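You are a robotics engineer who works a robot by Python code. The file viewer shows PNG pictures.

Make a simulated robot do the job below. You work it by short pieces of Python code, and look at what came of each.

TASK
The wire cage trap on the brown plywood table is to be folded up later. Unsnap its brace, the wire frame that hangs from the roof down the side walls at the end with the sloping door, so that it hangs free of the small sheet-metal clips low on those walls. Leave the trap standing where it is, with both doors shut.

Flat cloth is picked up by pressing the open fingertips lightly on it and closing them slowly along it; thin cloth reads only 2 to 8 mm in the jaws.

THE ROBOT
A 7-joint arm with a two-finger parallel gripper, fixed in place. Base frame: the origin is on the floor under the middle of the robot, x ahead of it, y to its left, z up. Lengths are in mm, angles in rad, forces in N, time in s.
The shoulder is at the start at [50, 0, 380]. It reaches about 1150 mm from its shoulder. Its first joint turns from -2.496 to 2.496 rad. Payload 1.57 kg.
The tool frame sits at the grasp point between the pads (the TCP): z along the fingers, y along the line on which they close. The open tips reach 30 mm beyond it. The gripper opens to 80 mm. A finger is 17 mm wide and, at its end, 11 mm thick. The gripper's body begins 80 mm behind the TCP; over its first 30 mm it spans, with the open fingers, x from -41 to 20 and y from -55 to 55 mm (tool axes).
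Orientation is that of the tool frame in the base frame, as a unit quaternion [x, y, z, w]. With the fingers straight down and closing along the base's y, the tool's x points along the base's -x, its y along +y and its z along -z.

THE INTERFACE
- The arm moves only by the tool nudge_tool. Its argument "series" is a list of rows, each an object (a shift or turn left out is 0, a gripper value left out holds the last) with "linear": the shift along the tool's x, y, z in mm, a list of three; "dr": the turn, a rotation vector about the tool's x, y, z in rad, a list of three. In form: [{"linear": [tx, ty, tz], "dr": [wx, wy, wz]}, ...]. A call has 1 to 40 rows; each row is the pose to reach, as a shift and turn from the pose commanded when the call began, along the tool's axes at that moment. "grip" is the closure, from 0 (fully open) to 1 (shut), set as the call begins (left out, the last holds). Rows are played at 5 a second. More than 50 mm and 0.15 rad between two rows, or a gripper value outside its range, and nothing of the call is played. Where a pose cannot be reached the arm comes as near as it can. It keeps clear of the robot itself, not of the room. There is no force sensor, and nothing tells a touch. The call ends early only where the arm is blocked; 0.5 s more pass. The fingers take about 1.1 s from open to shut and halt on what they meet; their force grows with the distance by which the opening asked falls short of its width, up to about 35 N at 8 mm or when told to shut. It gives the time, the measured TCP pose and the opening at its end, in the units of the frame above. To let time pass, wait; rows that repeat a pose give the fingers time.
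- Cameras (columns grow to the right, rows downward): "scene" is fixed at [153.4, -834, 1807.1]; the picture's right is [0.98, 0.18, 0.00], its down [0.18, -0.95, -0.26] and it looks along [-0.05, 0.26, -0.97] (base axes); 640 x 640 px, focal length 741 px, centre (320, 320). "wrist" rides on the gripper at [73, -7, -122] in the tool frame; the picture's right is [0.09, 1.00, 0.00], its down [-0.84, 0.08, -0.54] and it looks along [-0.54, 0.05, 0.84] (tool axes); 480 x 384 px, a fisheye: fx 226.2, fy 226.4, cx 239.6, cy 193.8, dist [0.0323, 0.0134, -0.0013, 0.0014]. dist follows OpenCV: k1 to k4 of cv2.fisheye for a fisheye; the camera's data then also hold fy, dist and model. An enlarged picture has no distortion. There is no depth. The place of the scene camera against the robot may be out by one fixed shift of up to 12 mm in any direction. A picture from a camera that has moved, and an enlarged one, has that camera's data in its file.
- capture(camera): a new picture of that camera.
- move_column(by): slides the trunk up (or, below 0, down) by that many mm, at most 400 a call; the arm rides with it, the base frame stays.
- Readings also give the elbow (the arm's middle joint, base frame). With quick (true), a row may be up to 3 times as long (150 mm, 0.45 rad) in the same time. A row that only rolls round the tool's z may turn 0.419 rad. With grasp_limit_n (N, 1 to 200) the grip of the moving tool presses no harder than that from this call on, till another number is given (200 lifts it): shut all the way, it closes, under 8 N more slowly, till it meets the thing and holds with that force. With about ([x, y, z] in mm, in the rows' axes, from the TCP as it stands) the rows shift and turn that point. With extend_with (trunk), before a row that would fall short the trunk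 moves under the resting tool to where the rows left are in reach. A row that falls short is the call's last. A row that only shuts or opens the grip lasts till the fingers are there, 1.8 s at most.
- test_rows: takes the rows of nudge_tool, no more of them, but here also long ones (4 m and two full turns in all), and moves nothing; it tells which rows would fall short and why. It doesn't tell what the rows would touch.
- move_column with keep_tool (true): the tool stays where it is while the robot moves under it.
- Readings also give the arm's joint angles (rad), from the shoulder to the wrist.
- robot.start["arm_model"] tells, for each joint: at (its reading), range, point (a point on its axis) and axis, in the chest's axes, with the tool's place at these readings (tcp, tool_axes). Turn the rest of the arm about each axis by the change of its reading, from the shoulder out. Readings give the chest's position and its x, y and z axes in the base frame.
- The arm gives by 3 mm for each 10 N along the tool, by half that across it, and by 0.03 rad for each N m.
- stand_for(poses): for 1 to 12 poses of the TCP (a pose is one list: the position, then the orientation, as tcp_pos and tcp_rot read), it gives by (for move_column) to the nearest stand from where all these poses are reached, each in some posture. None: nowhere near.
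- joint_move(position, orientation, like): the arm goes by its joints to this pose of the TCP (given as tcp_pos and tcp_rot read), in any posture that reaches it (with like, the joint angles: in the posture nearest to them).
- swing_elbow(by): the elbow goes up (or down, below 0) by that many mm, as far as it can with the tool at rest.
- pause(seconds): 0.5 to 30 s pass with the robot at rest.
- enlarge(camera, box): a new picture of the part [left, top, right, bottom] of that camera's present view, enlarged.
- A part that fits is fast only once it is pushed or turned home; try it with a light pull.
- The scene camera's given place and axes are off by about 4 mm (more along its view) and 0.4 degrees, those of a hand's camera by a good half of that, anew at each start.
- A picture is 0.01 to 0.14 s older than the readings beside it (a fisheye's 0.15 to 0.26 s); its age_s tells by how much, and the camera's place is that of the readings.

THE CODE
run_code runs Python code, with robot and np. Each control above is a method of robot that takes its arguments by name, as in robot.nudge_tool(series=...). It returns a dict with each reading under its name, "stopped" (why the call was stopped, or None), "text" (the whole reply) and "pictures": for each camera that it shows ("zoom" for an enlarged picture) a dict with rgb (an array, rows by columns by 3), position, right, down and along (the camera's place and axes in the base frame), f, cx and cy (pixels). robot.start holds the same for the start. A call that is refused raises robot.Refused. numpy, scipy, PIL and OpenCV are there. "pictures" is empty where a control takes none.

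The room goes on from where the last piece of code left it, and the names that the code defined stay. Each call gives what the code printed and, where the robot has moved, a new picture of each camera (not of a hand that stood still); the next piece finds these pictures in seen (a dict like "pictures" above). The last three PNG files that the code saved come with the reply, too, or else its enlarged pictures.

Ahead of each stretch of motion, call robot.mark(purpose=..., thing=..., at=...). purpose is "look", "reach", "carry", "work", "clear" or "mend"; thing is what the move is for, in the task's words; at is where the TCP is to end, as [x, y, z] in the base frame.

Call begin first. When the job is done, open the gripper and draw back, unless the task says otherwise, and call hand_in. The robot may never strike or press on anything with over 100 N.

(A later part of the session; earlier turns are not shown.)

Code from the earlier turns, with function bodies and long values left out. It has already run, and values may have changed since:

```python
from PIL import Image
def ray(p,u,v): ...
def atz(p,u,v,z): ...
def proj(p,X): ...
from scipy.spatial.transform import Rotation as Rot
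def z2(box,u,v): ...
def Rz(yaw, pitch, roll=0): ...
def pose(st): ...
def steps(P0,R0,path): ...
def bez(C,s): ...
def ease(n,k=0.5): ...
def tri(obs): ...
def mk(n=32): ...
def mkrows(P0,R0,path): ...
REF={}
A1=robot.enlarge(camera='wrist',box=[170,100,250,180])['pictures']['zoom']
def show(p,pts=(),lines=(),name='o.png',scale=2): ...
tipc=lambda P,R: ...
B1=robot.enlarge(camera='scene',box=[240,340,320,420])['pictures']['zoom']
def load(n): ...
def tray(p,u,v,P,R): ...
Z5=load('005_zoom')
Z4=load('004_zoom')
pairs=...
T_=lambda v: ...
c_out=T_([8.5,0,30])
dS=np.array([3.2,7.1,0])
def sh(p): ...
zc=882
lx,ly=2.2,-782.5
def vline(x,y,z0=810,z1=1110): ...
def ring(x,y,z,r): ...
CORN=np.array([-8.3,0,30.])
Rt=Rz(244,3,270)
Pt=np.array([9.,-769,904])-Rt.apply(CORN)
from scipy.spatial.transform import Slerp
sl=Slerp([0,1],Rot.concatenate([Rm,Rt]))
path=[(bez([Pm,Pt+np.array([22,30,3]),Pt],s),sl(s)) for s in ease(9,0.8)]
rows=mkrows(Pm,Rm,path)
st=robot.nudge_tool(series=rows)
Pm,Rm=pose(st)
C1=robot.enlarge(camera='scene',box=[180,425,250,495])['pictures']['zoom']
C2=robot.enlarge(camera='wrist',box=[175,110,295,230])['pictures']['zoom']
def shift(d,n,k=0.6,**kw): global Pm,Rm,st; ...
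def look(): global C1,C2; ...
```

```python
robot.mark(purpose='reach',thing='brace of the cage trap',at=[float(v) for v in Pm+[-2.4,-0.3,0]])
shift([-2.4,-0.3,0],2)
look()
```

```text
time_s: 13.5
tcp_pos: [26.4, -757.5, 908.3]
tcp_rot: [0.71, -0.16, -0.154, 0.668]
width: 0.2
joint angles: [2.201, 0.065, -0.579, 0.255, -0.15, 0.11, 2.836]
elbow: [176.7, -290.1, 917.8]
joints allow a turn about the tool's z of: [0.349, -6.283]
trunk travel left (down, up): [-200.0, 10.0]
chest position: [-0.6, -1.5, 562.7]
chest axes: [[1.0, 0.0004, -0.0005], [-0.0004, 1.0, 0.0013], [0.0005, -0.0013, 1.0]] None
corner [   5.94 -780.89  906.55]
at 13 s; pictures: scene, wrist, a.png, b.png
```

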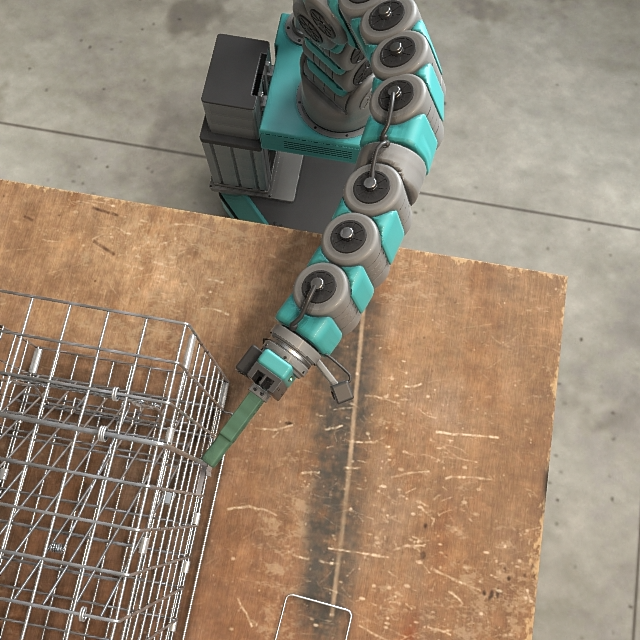

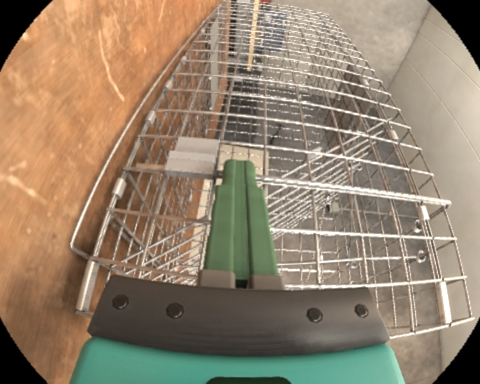

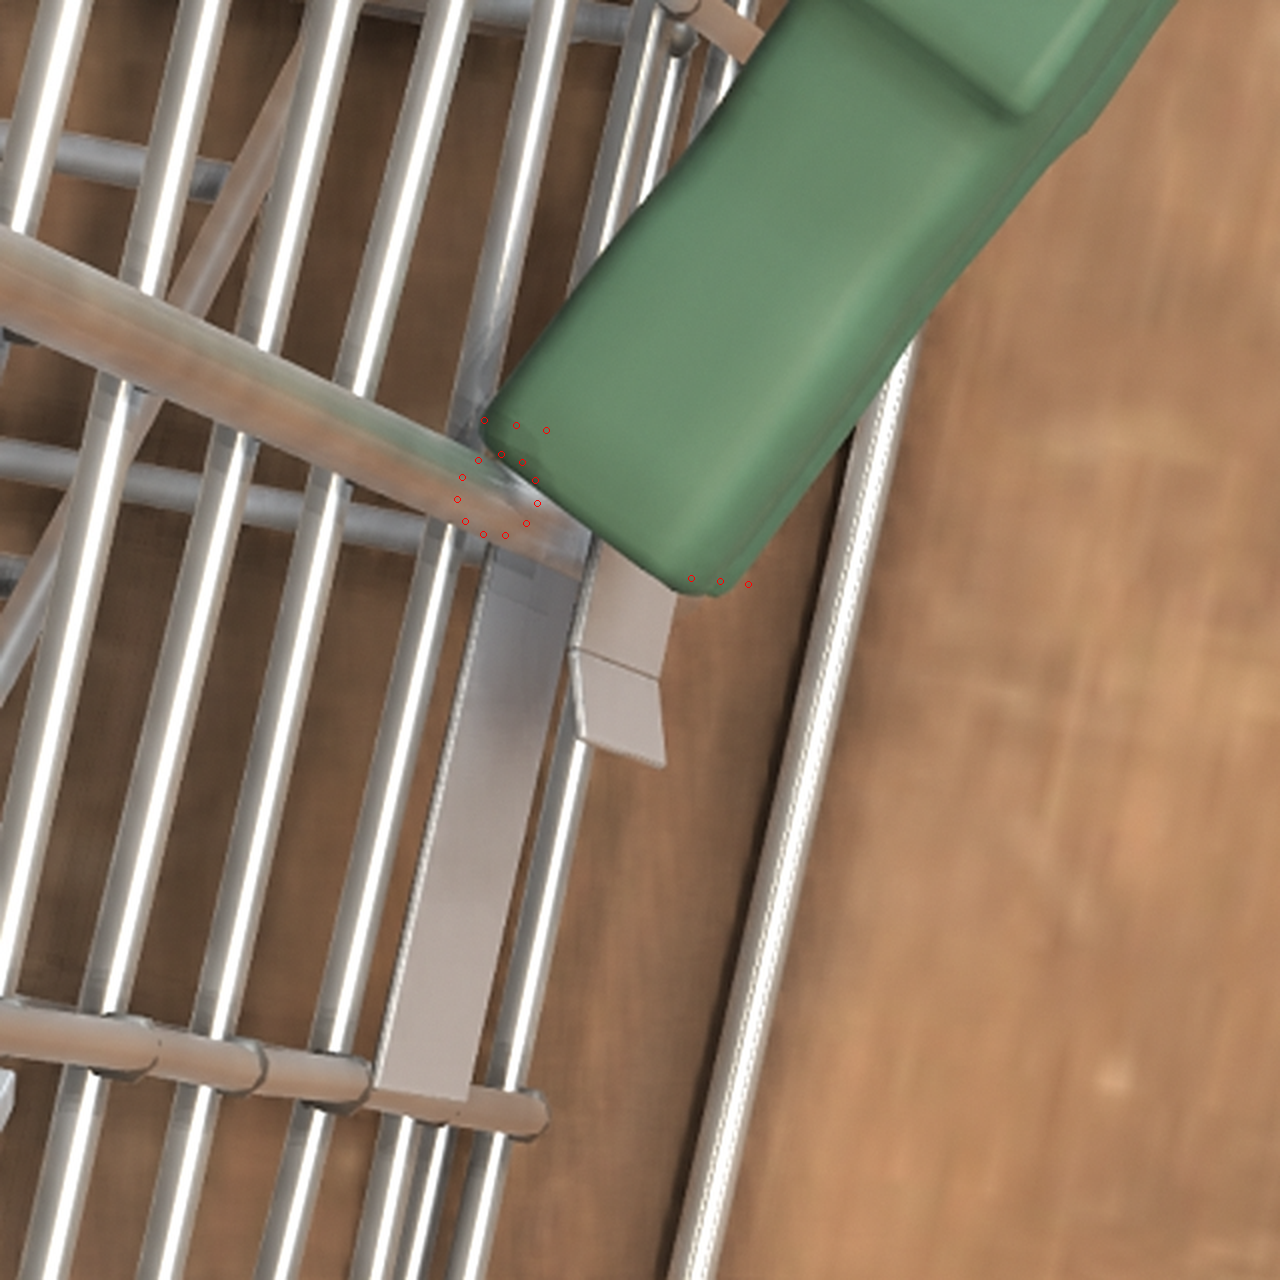

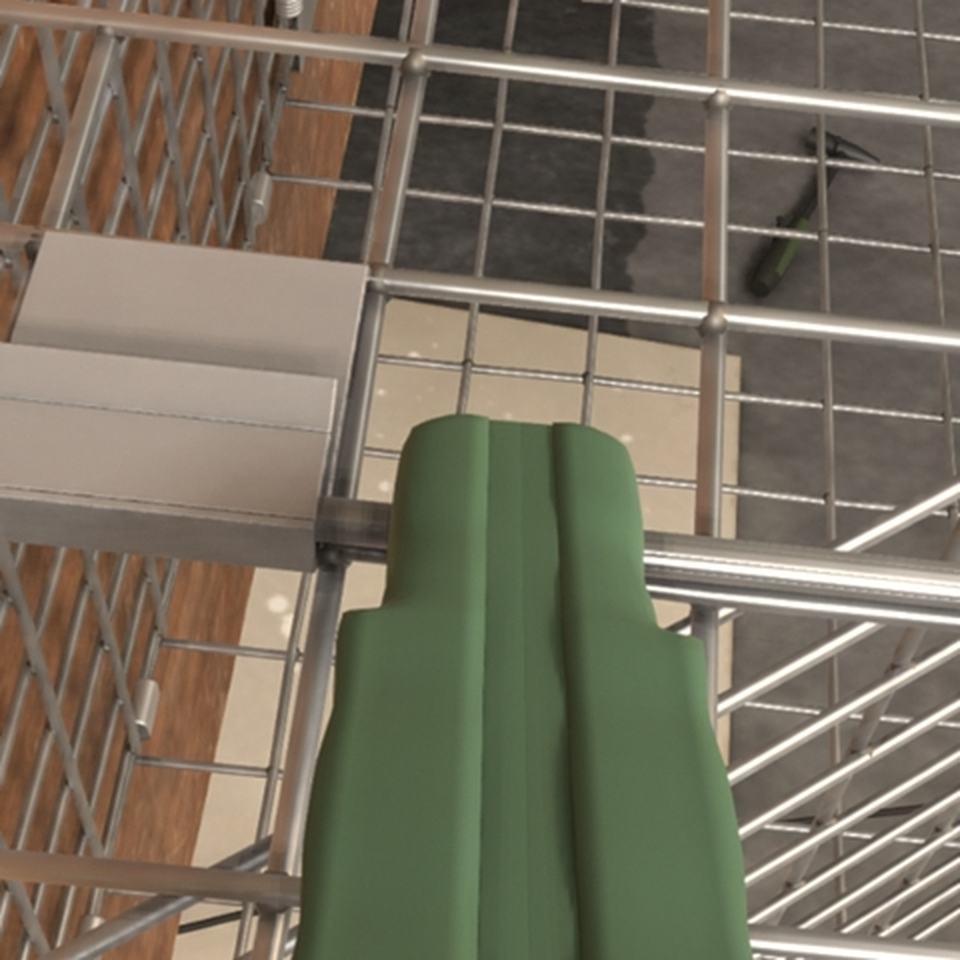

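```python
robot.mark(purpose='work',thing='brace of the cage trap',at=[float(v) for v in Pm+[-0.9,-11,0]])
shift([-0.9,-11,0],5)
look()
```

```text
time_s: 14.8
tcp_pos: [20.5, -769.5, 907.8]
tcp_rot: [0.71, -0.16, -0.155, 0.668]
width: 0.2
joint angles: [2.197, 0.084, -0.56, 0.244, -0.269, 0.12, 2.897]
elbow: [166.8, -301.0, 920.0]
joints allow a turn about the tool's z of: [0.175, -6.283]
trunk travel left (down, up): [-200.0, 10.0]
chest position: [-1.1, -1.8, 562.8]
chest axes: [[1.0, -0.0004, 0.0002], [0.0004, 1.0, 0.0016], [-0.0002, -0.0016, 1.0]] None
corner [   0.01 -792.87  906.07]
at 15 s; pictures: scene, wrist, a.png, b.png
```

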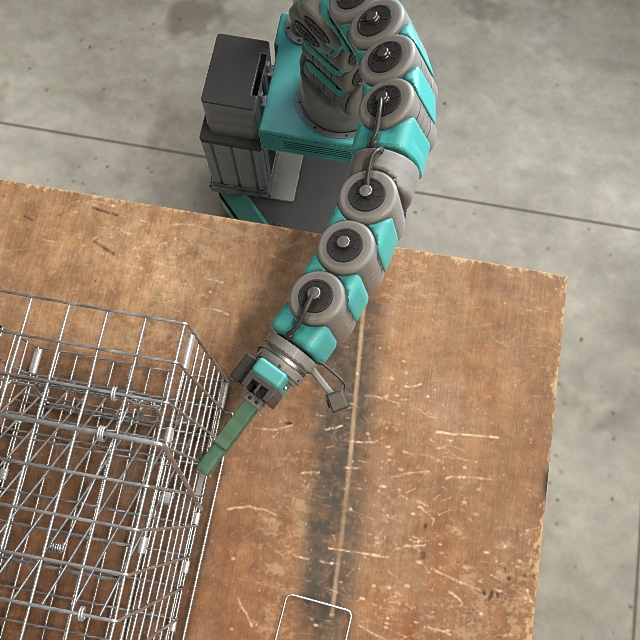

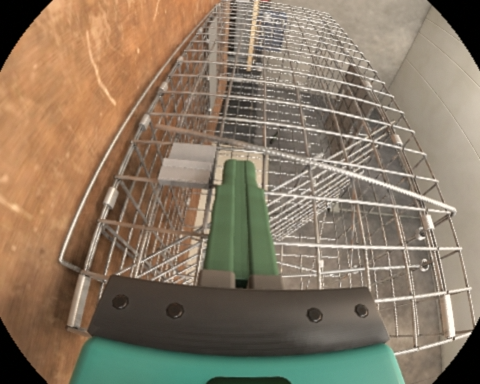

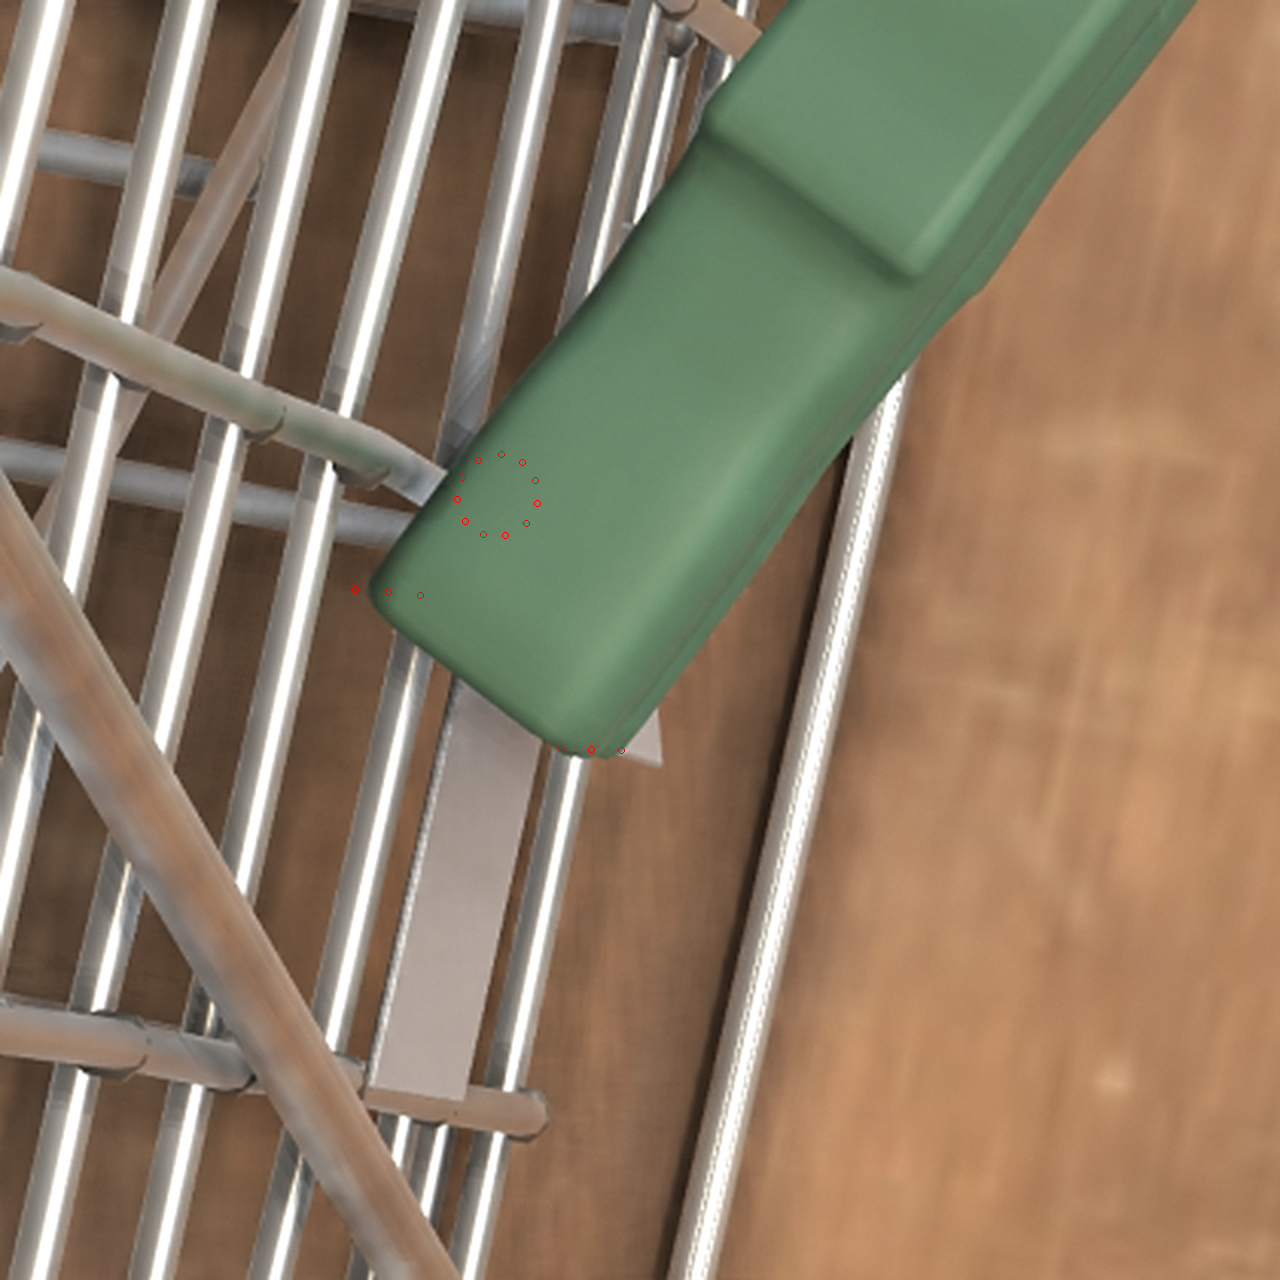

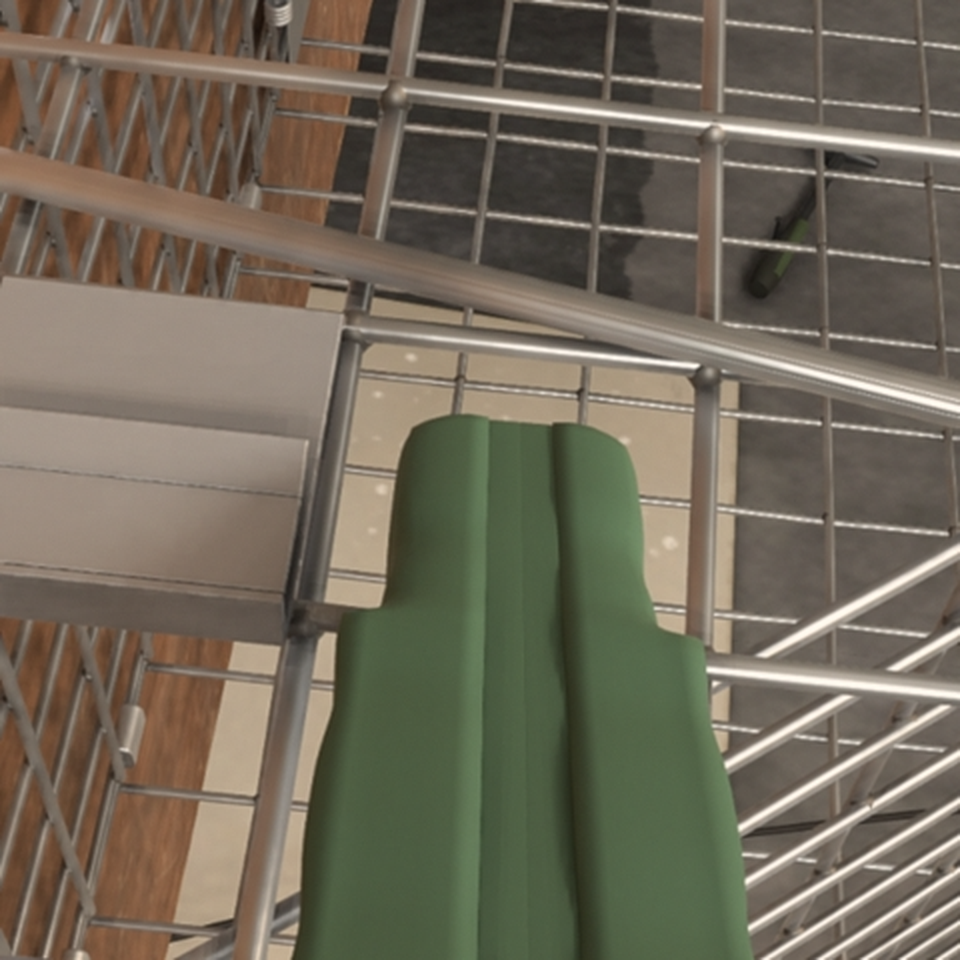

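```python
Wn=robot.capture(camera='wrist')['pictures']['wrist']
far=[(np.array([-272,-785,1118.]),np.array([-272,-785,820.])),(np.array([-272,-785,1118.]),np.array([-272,-785-62,826.]))]
print(proj(Wn,[far[0][0],far[0][1],far[1][1]]))
D1=robot.enlarge(camera='wrist',box=[180,170,360,350])['pictures']['zoom']
D2=robot.enlarge(camera='wrist',box=[255,200,365,310])['pictures']['zoom']
show(D1,lines=far,name='a.png');show(D2,name='b.png')
D3=robot.enlarge(camera='scene',box=[0,380,240,620])['pictures']['zoom'];show(D3,name='c.png',scale=2)
```

```text
[[337.11 275.07]
 [182.51 261.26]
 [191.56 231.17]]
at 15 s; pictures: a.png, b.png, c.png
```

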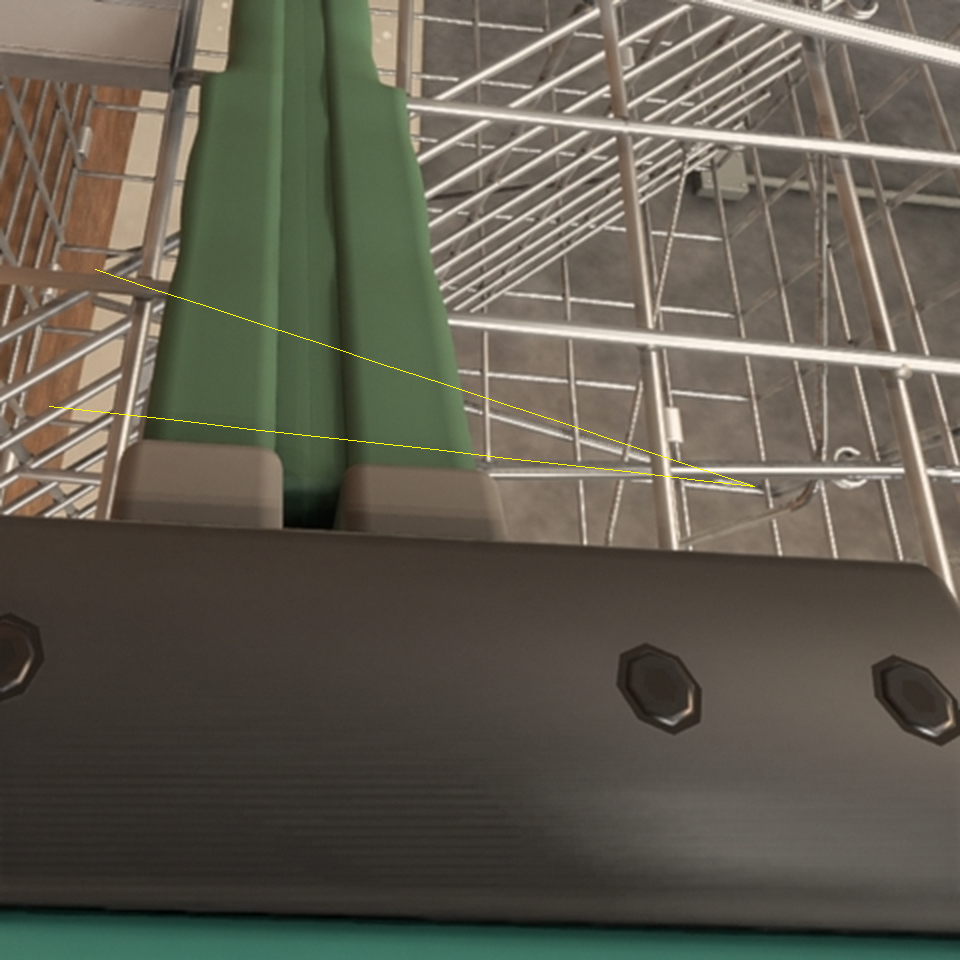

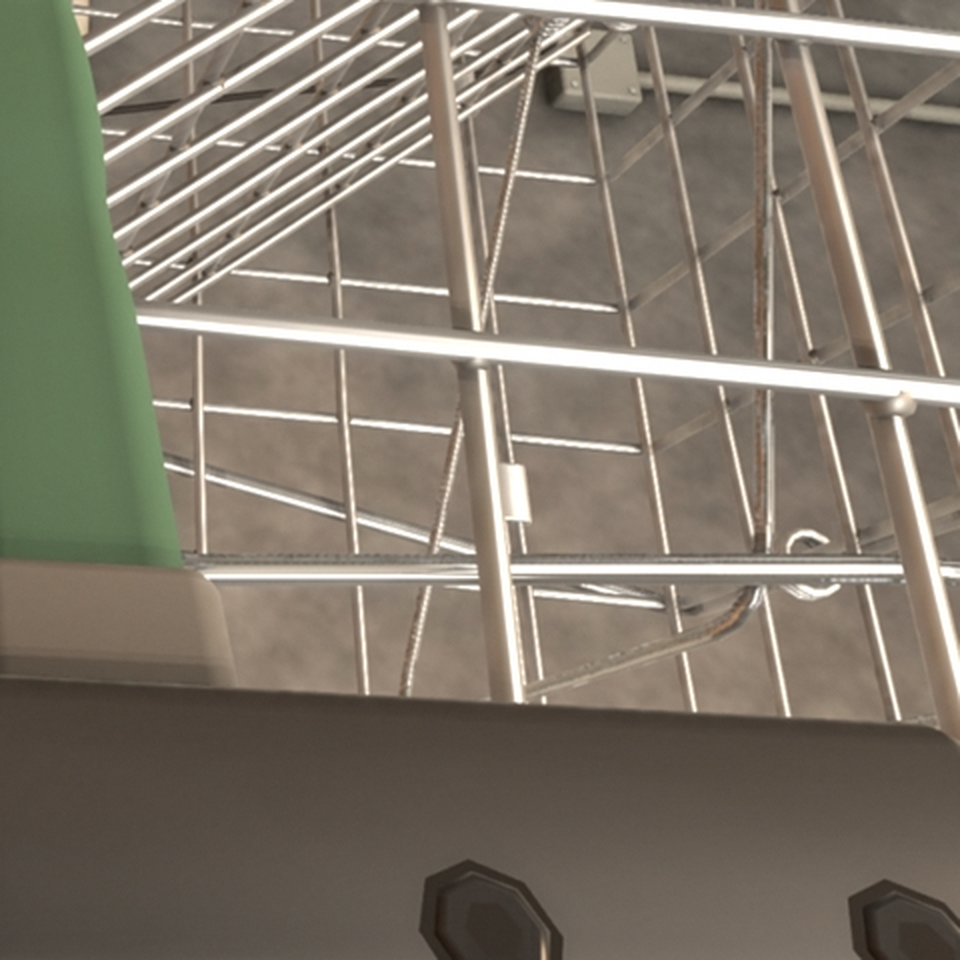

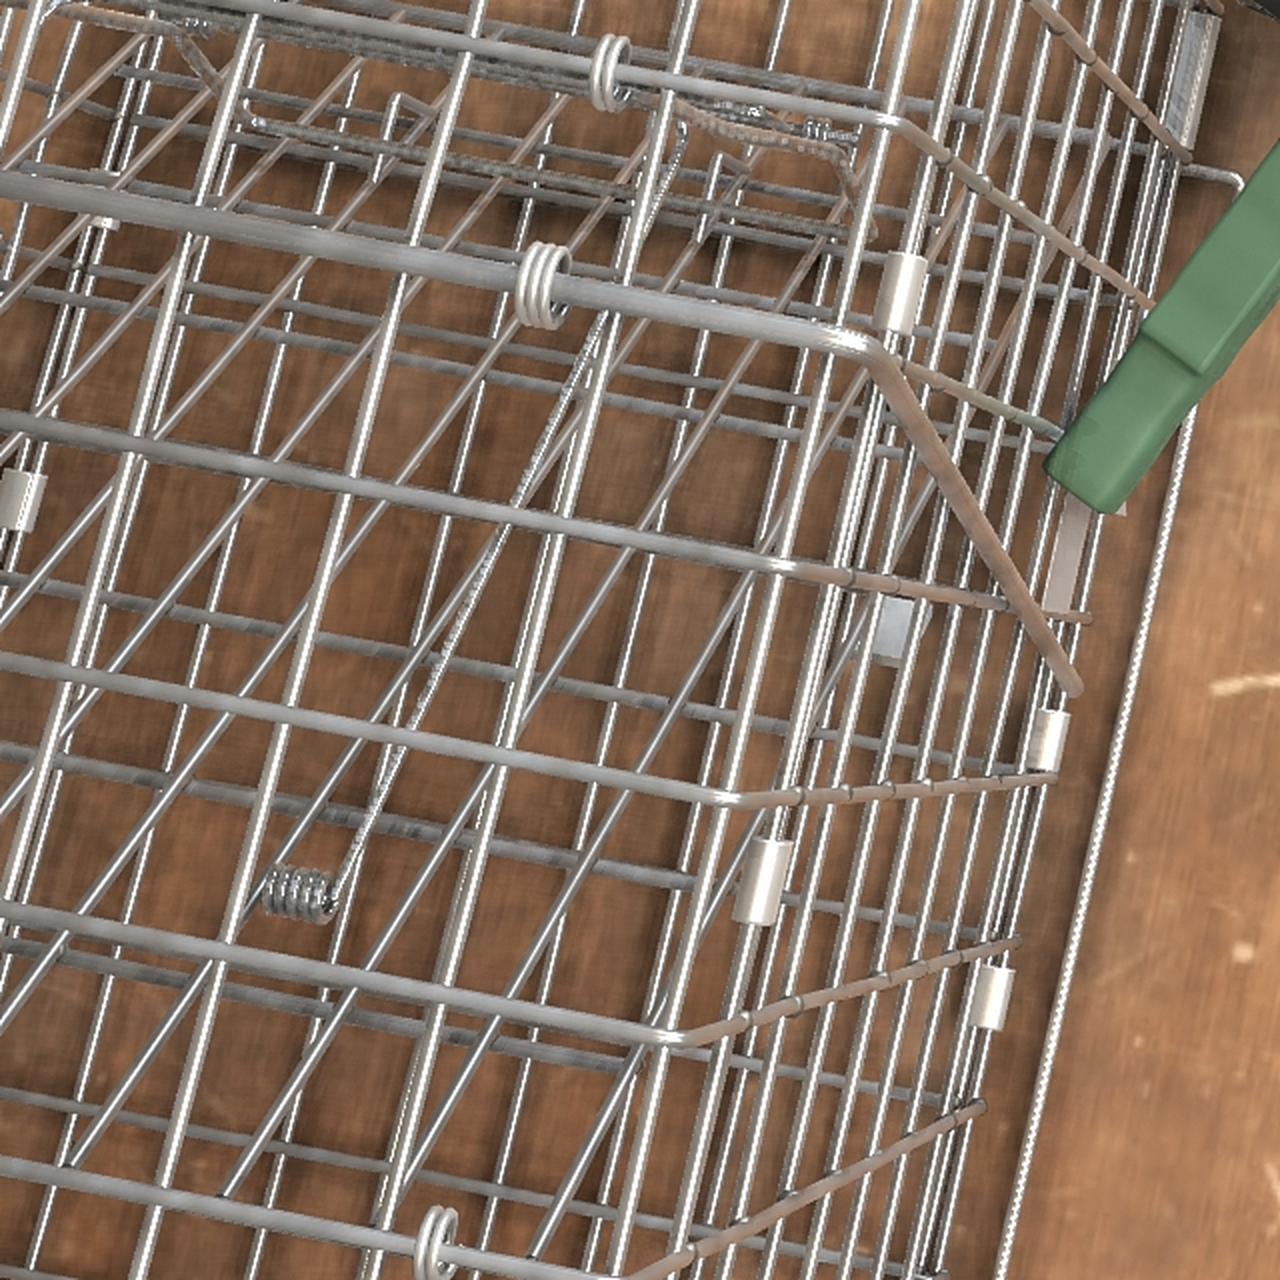

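```python
robot.mark(purpose='clear',thing='brace of the cage trap',at=[110,-680,950])
p1=[(bez([Pm,Pm+[14,3,0],Pm+[32,22,4]],s),Rm) for s in (0.15,0.4,0.7,1.0)]
Pe=np.array([110,-680,950.]);Re=Rz(243,10,270)
sl=Slerp([0,1],Rot.concatenate([Rm,Re]))
p2=[(p1[-1][0]+(Pe-p1[-1][0])*s,sl(s)) for s in ease(6,0.5)]
t=robot.test_rows(series=mkrows(Pm,Rm,p1+p2))['text'];print(t)
if 'every row' in t:
    st=robot.nudge_tool(series=mkrows(Pm,Rm,p1));print(st['tcp_pos'],st['stopped'])
    if not st['stopped']:
        st=robot.nudge_tool(series=mkrows(p1[-1][0],Rm,p2),grip=0);print(st['text'])
    Pm,Rm=pose(st)
```

```text
every row is in reach
[53.2, -748.0, 911.5] None
time_s: 18.0
tcp_pos: [111.3, -681.2, 950.3]
tcp_rot: [0.742, -0.18, -0.15, 0.628]
width: 80.1
joint angles: [1.831, 0.044, -0.459, 0.291, -0.173, 0.201, 2.677]
elbow: [228.6, -216.8, 974.1]
joints allow a turn about the tool's z of: [0.524, -6.109]
trunk travel left (down, up): [-200.0, 10.0]
chest position: [-0.7, -1.4, 562.8]
chest axes: [[1.0, 0.0, -0.0003], [0.0, 1.0, 0.001], [0.0003, -0.001, 1.0]]
at 18 s; pictures: scene, wrist
```

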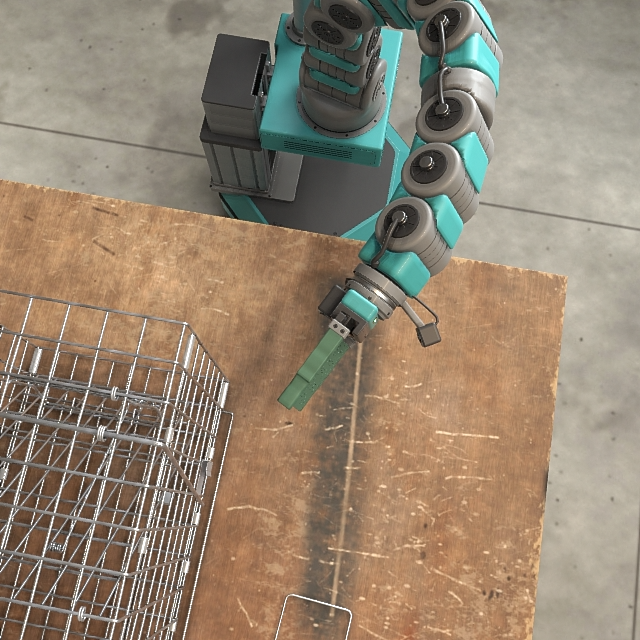

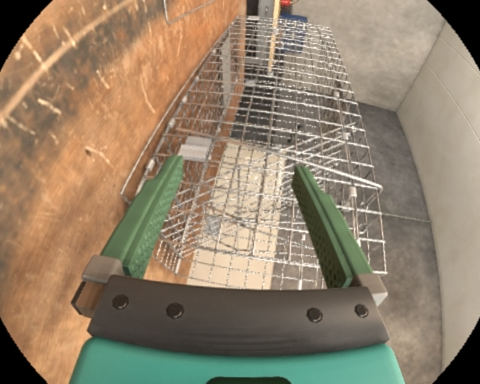

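```python
E1=robot.enlarge(camera='wrist',box=[185,175,275,265])['pictures']['zoom'];show(E1,name='a.png')
E2=robot.enlarge(camera='wrist',box=[200,0,340,140])['pictures']['zoom'];show(E2,name='b.png')
E3=robot.enlarge(camera='scene',box=[0,270,260,530])['pictures']['zoom']
Image.fromarray(np.hstack([REF['end']['rgb'],E3['rgb']])).save('c.png')
```

```text
at 18 s; pictures: a.png, b.png, c.png
```

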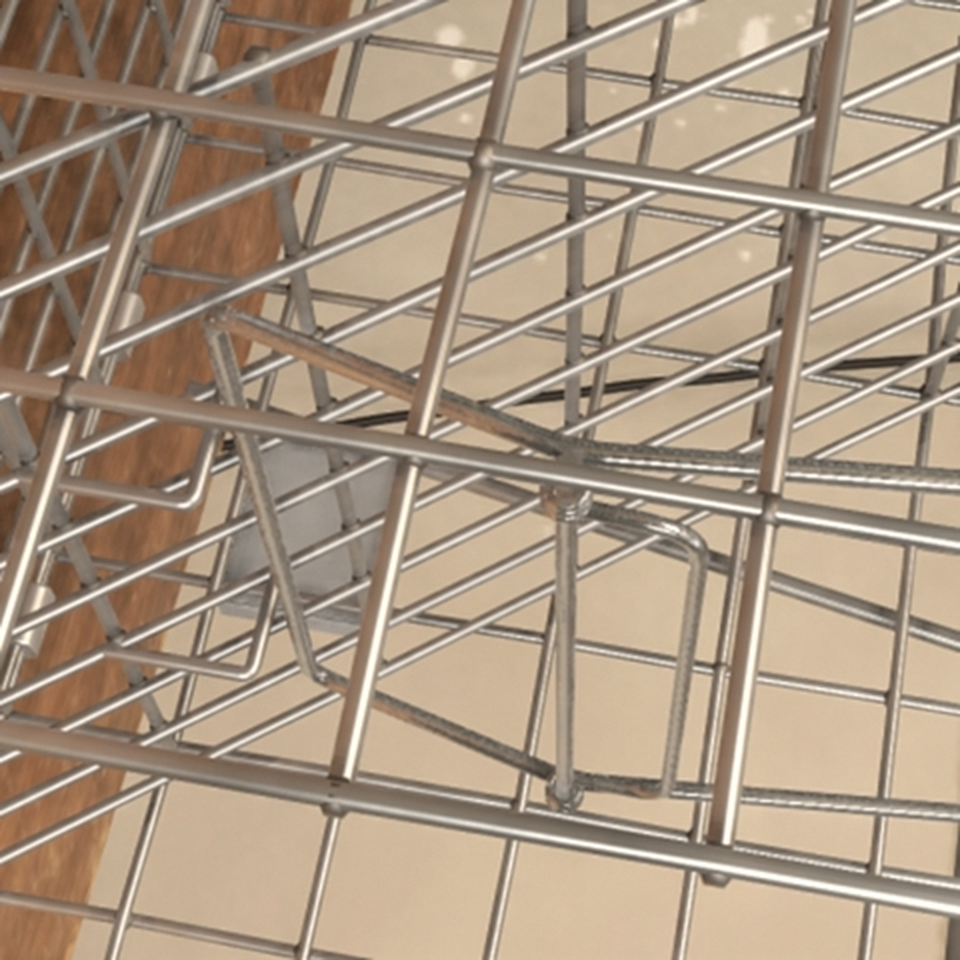

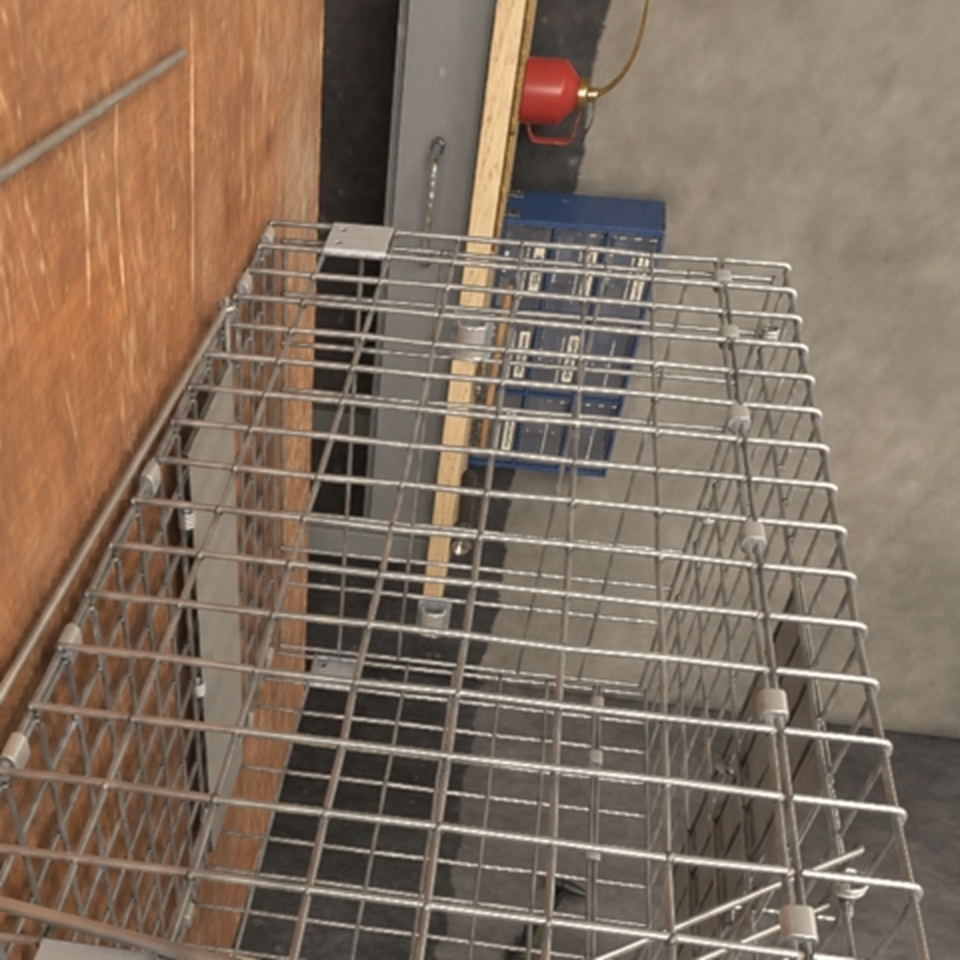

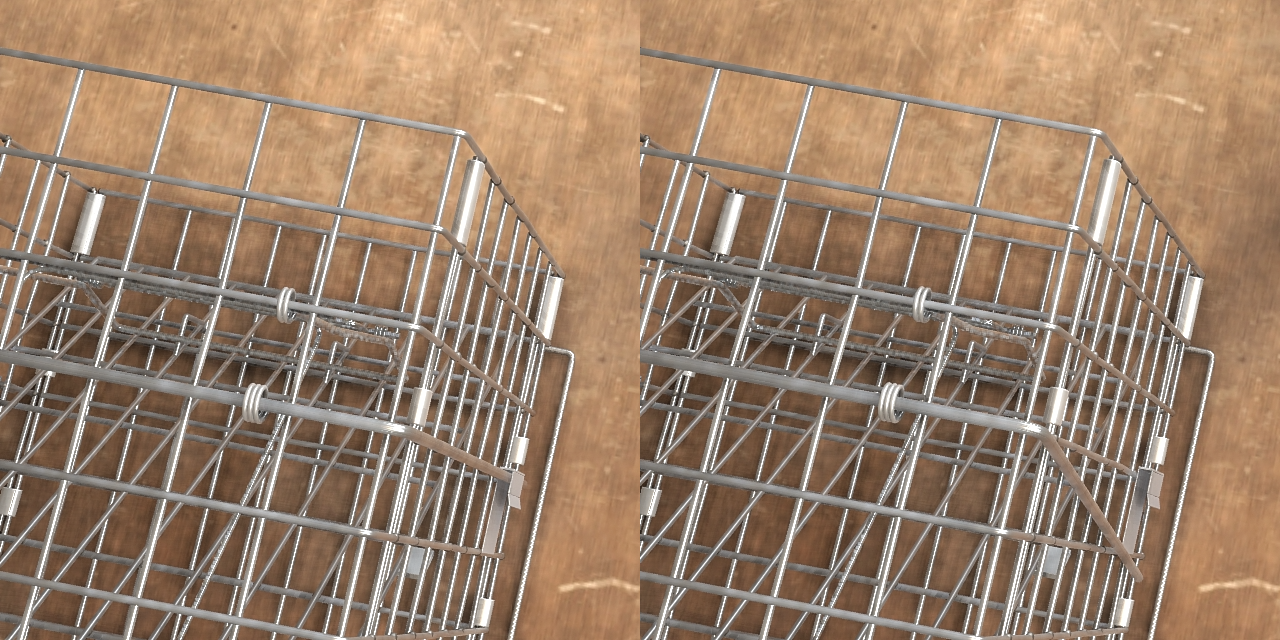

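Request:
hand_in()

```text
Handed in.
```

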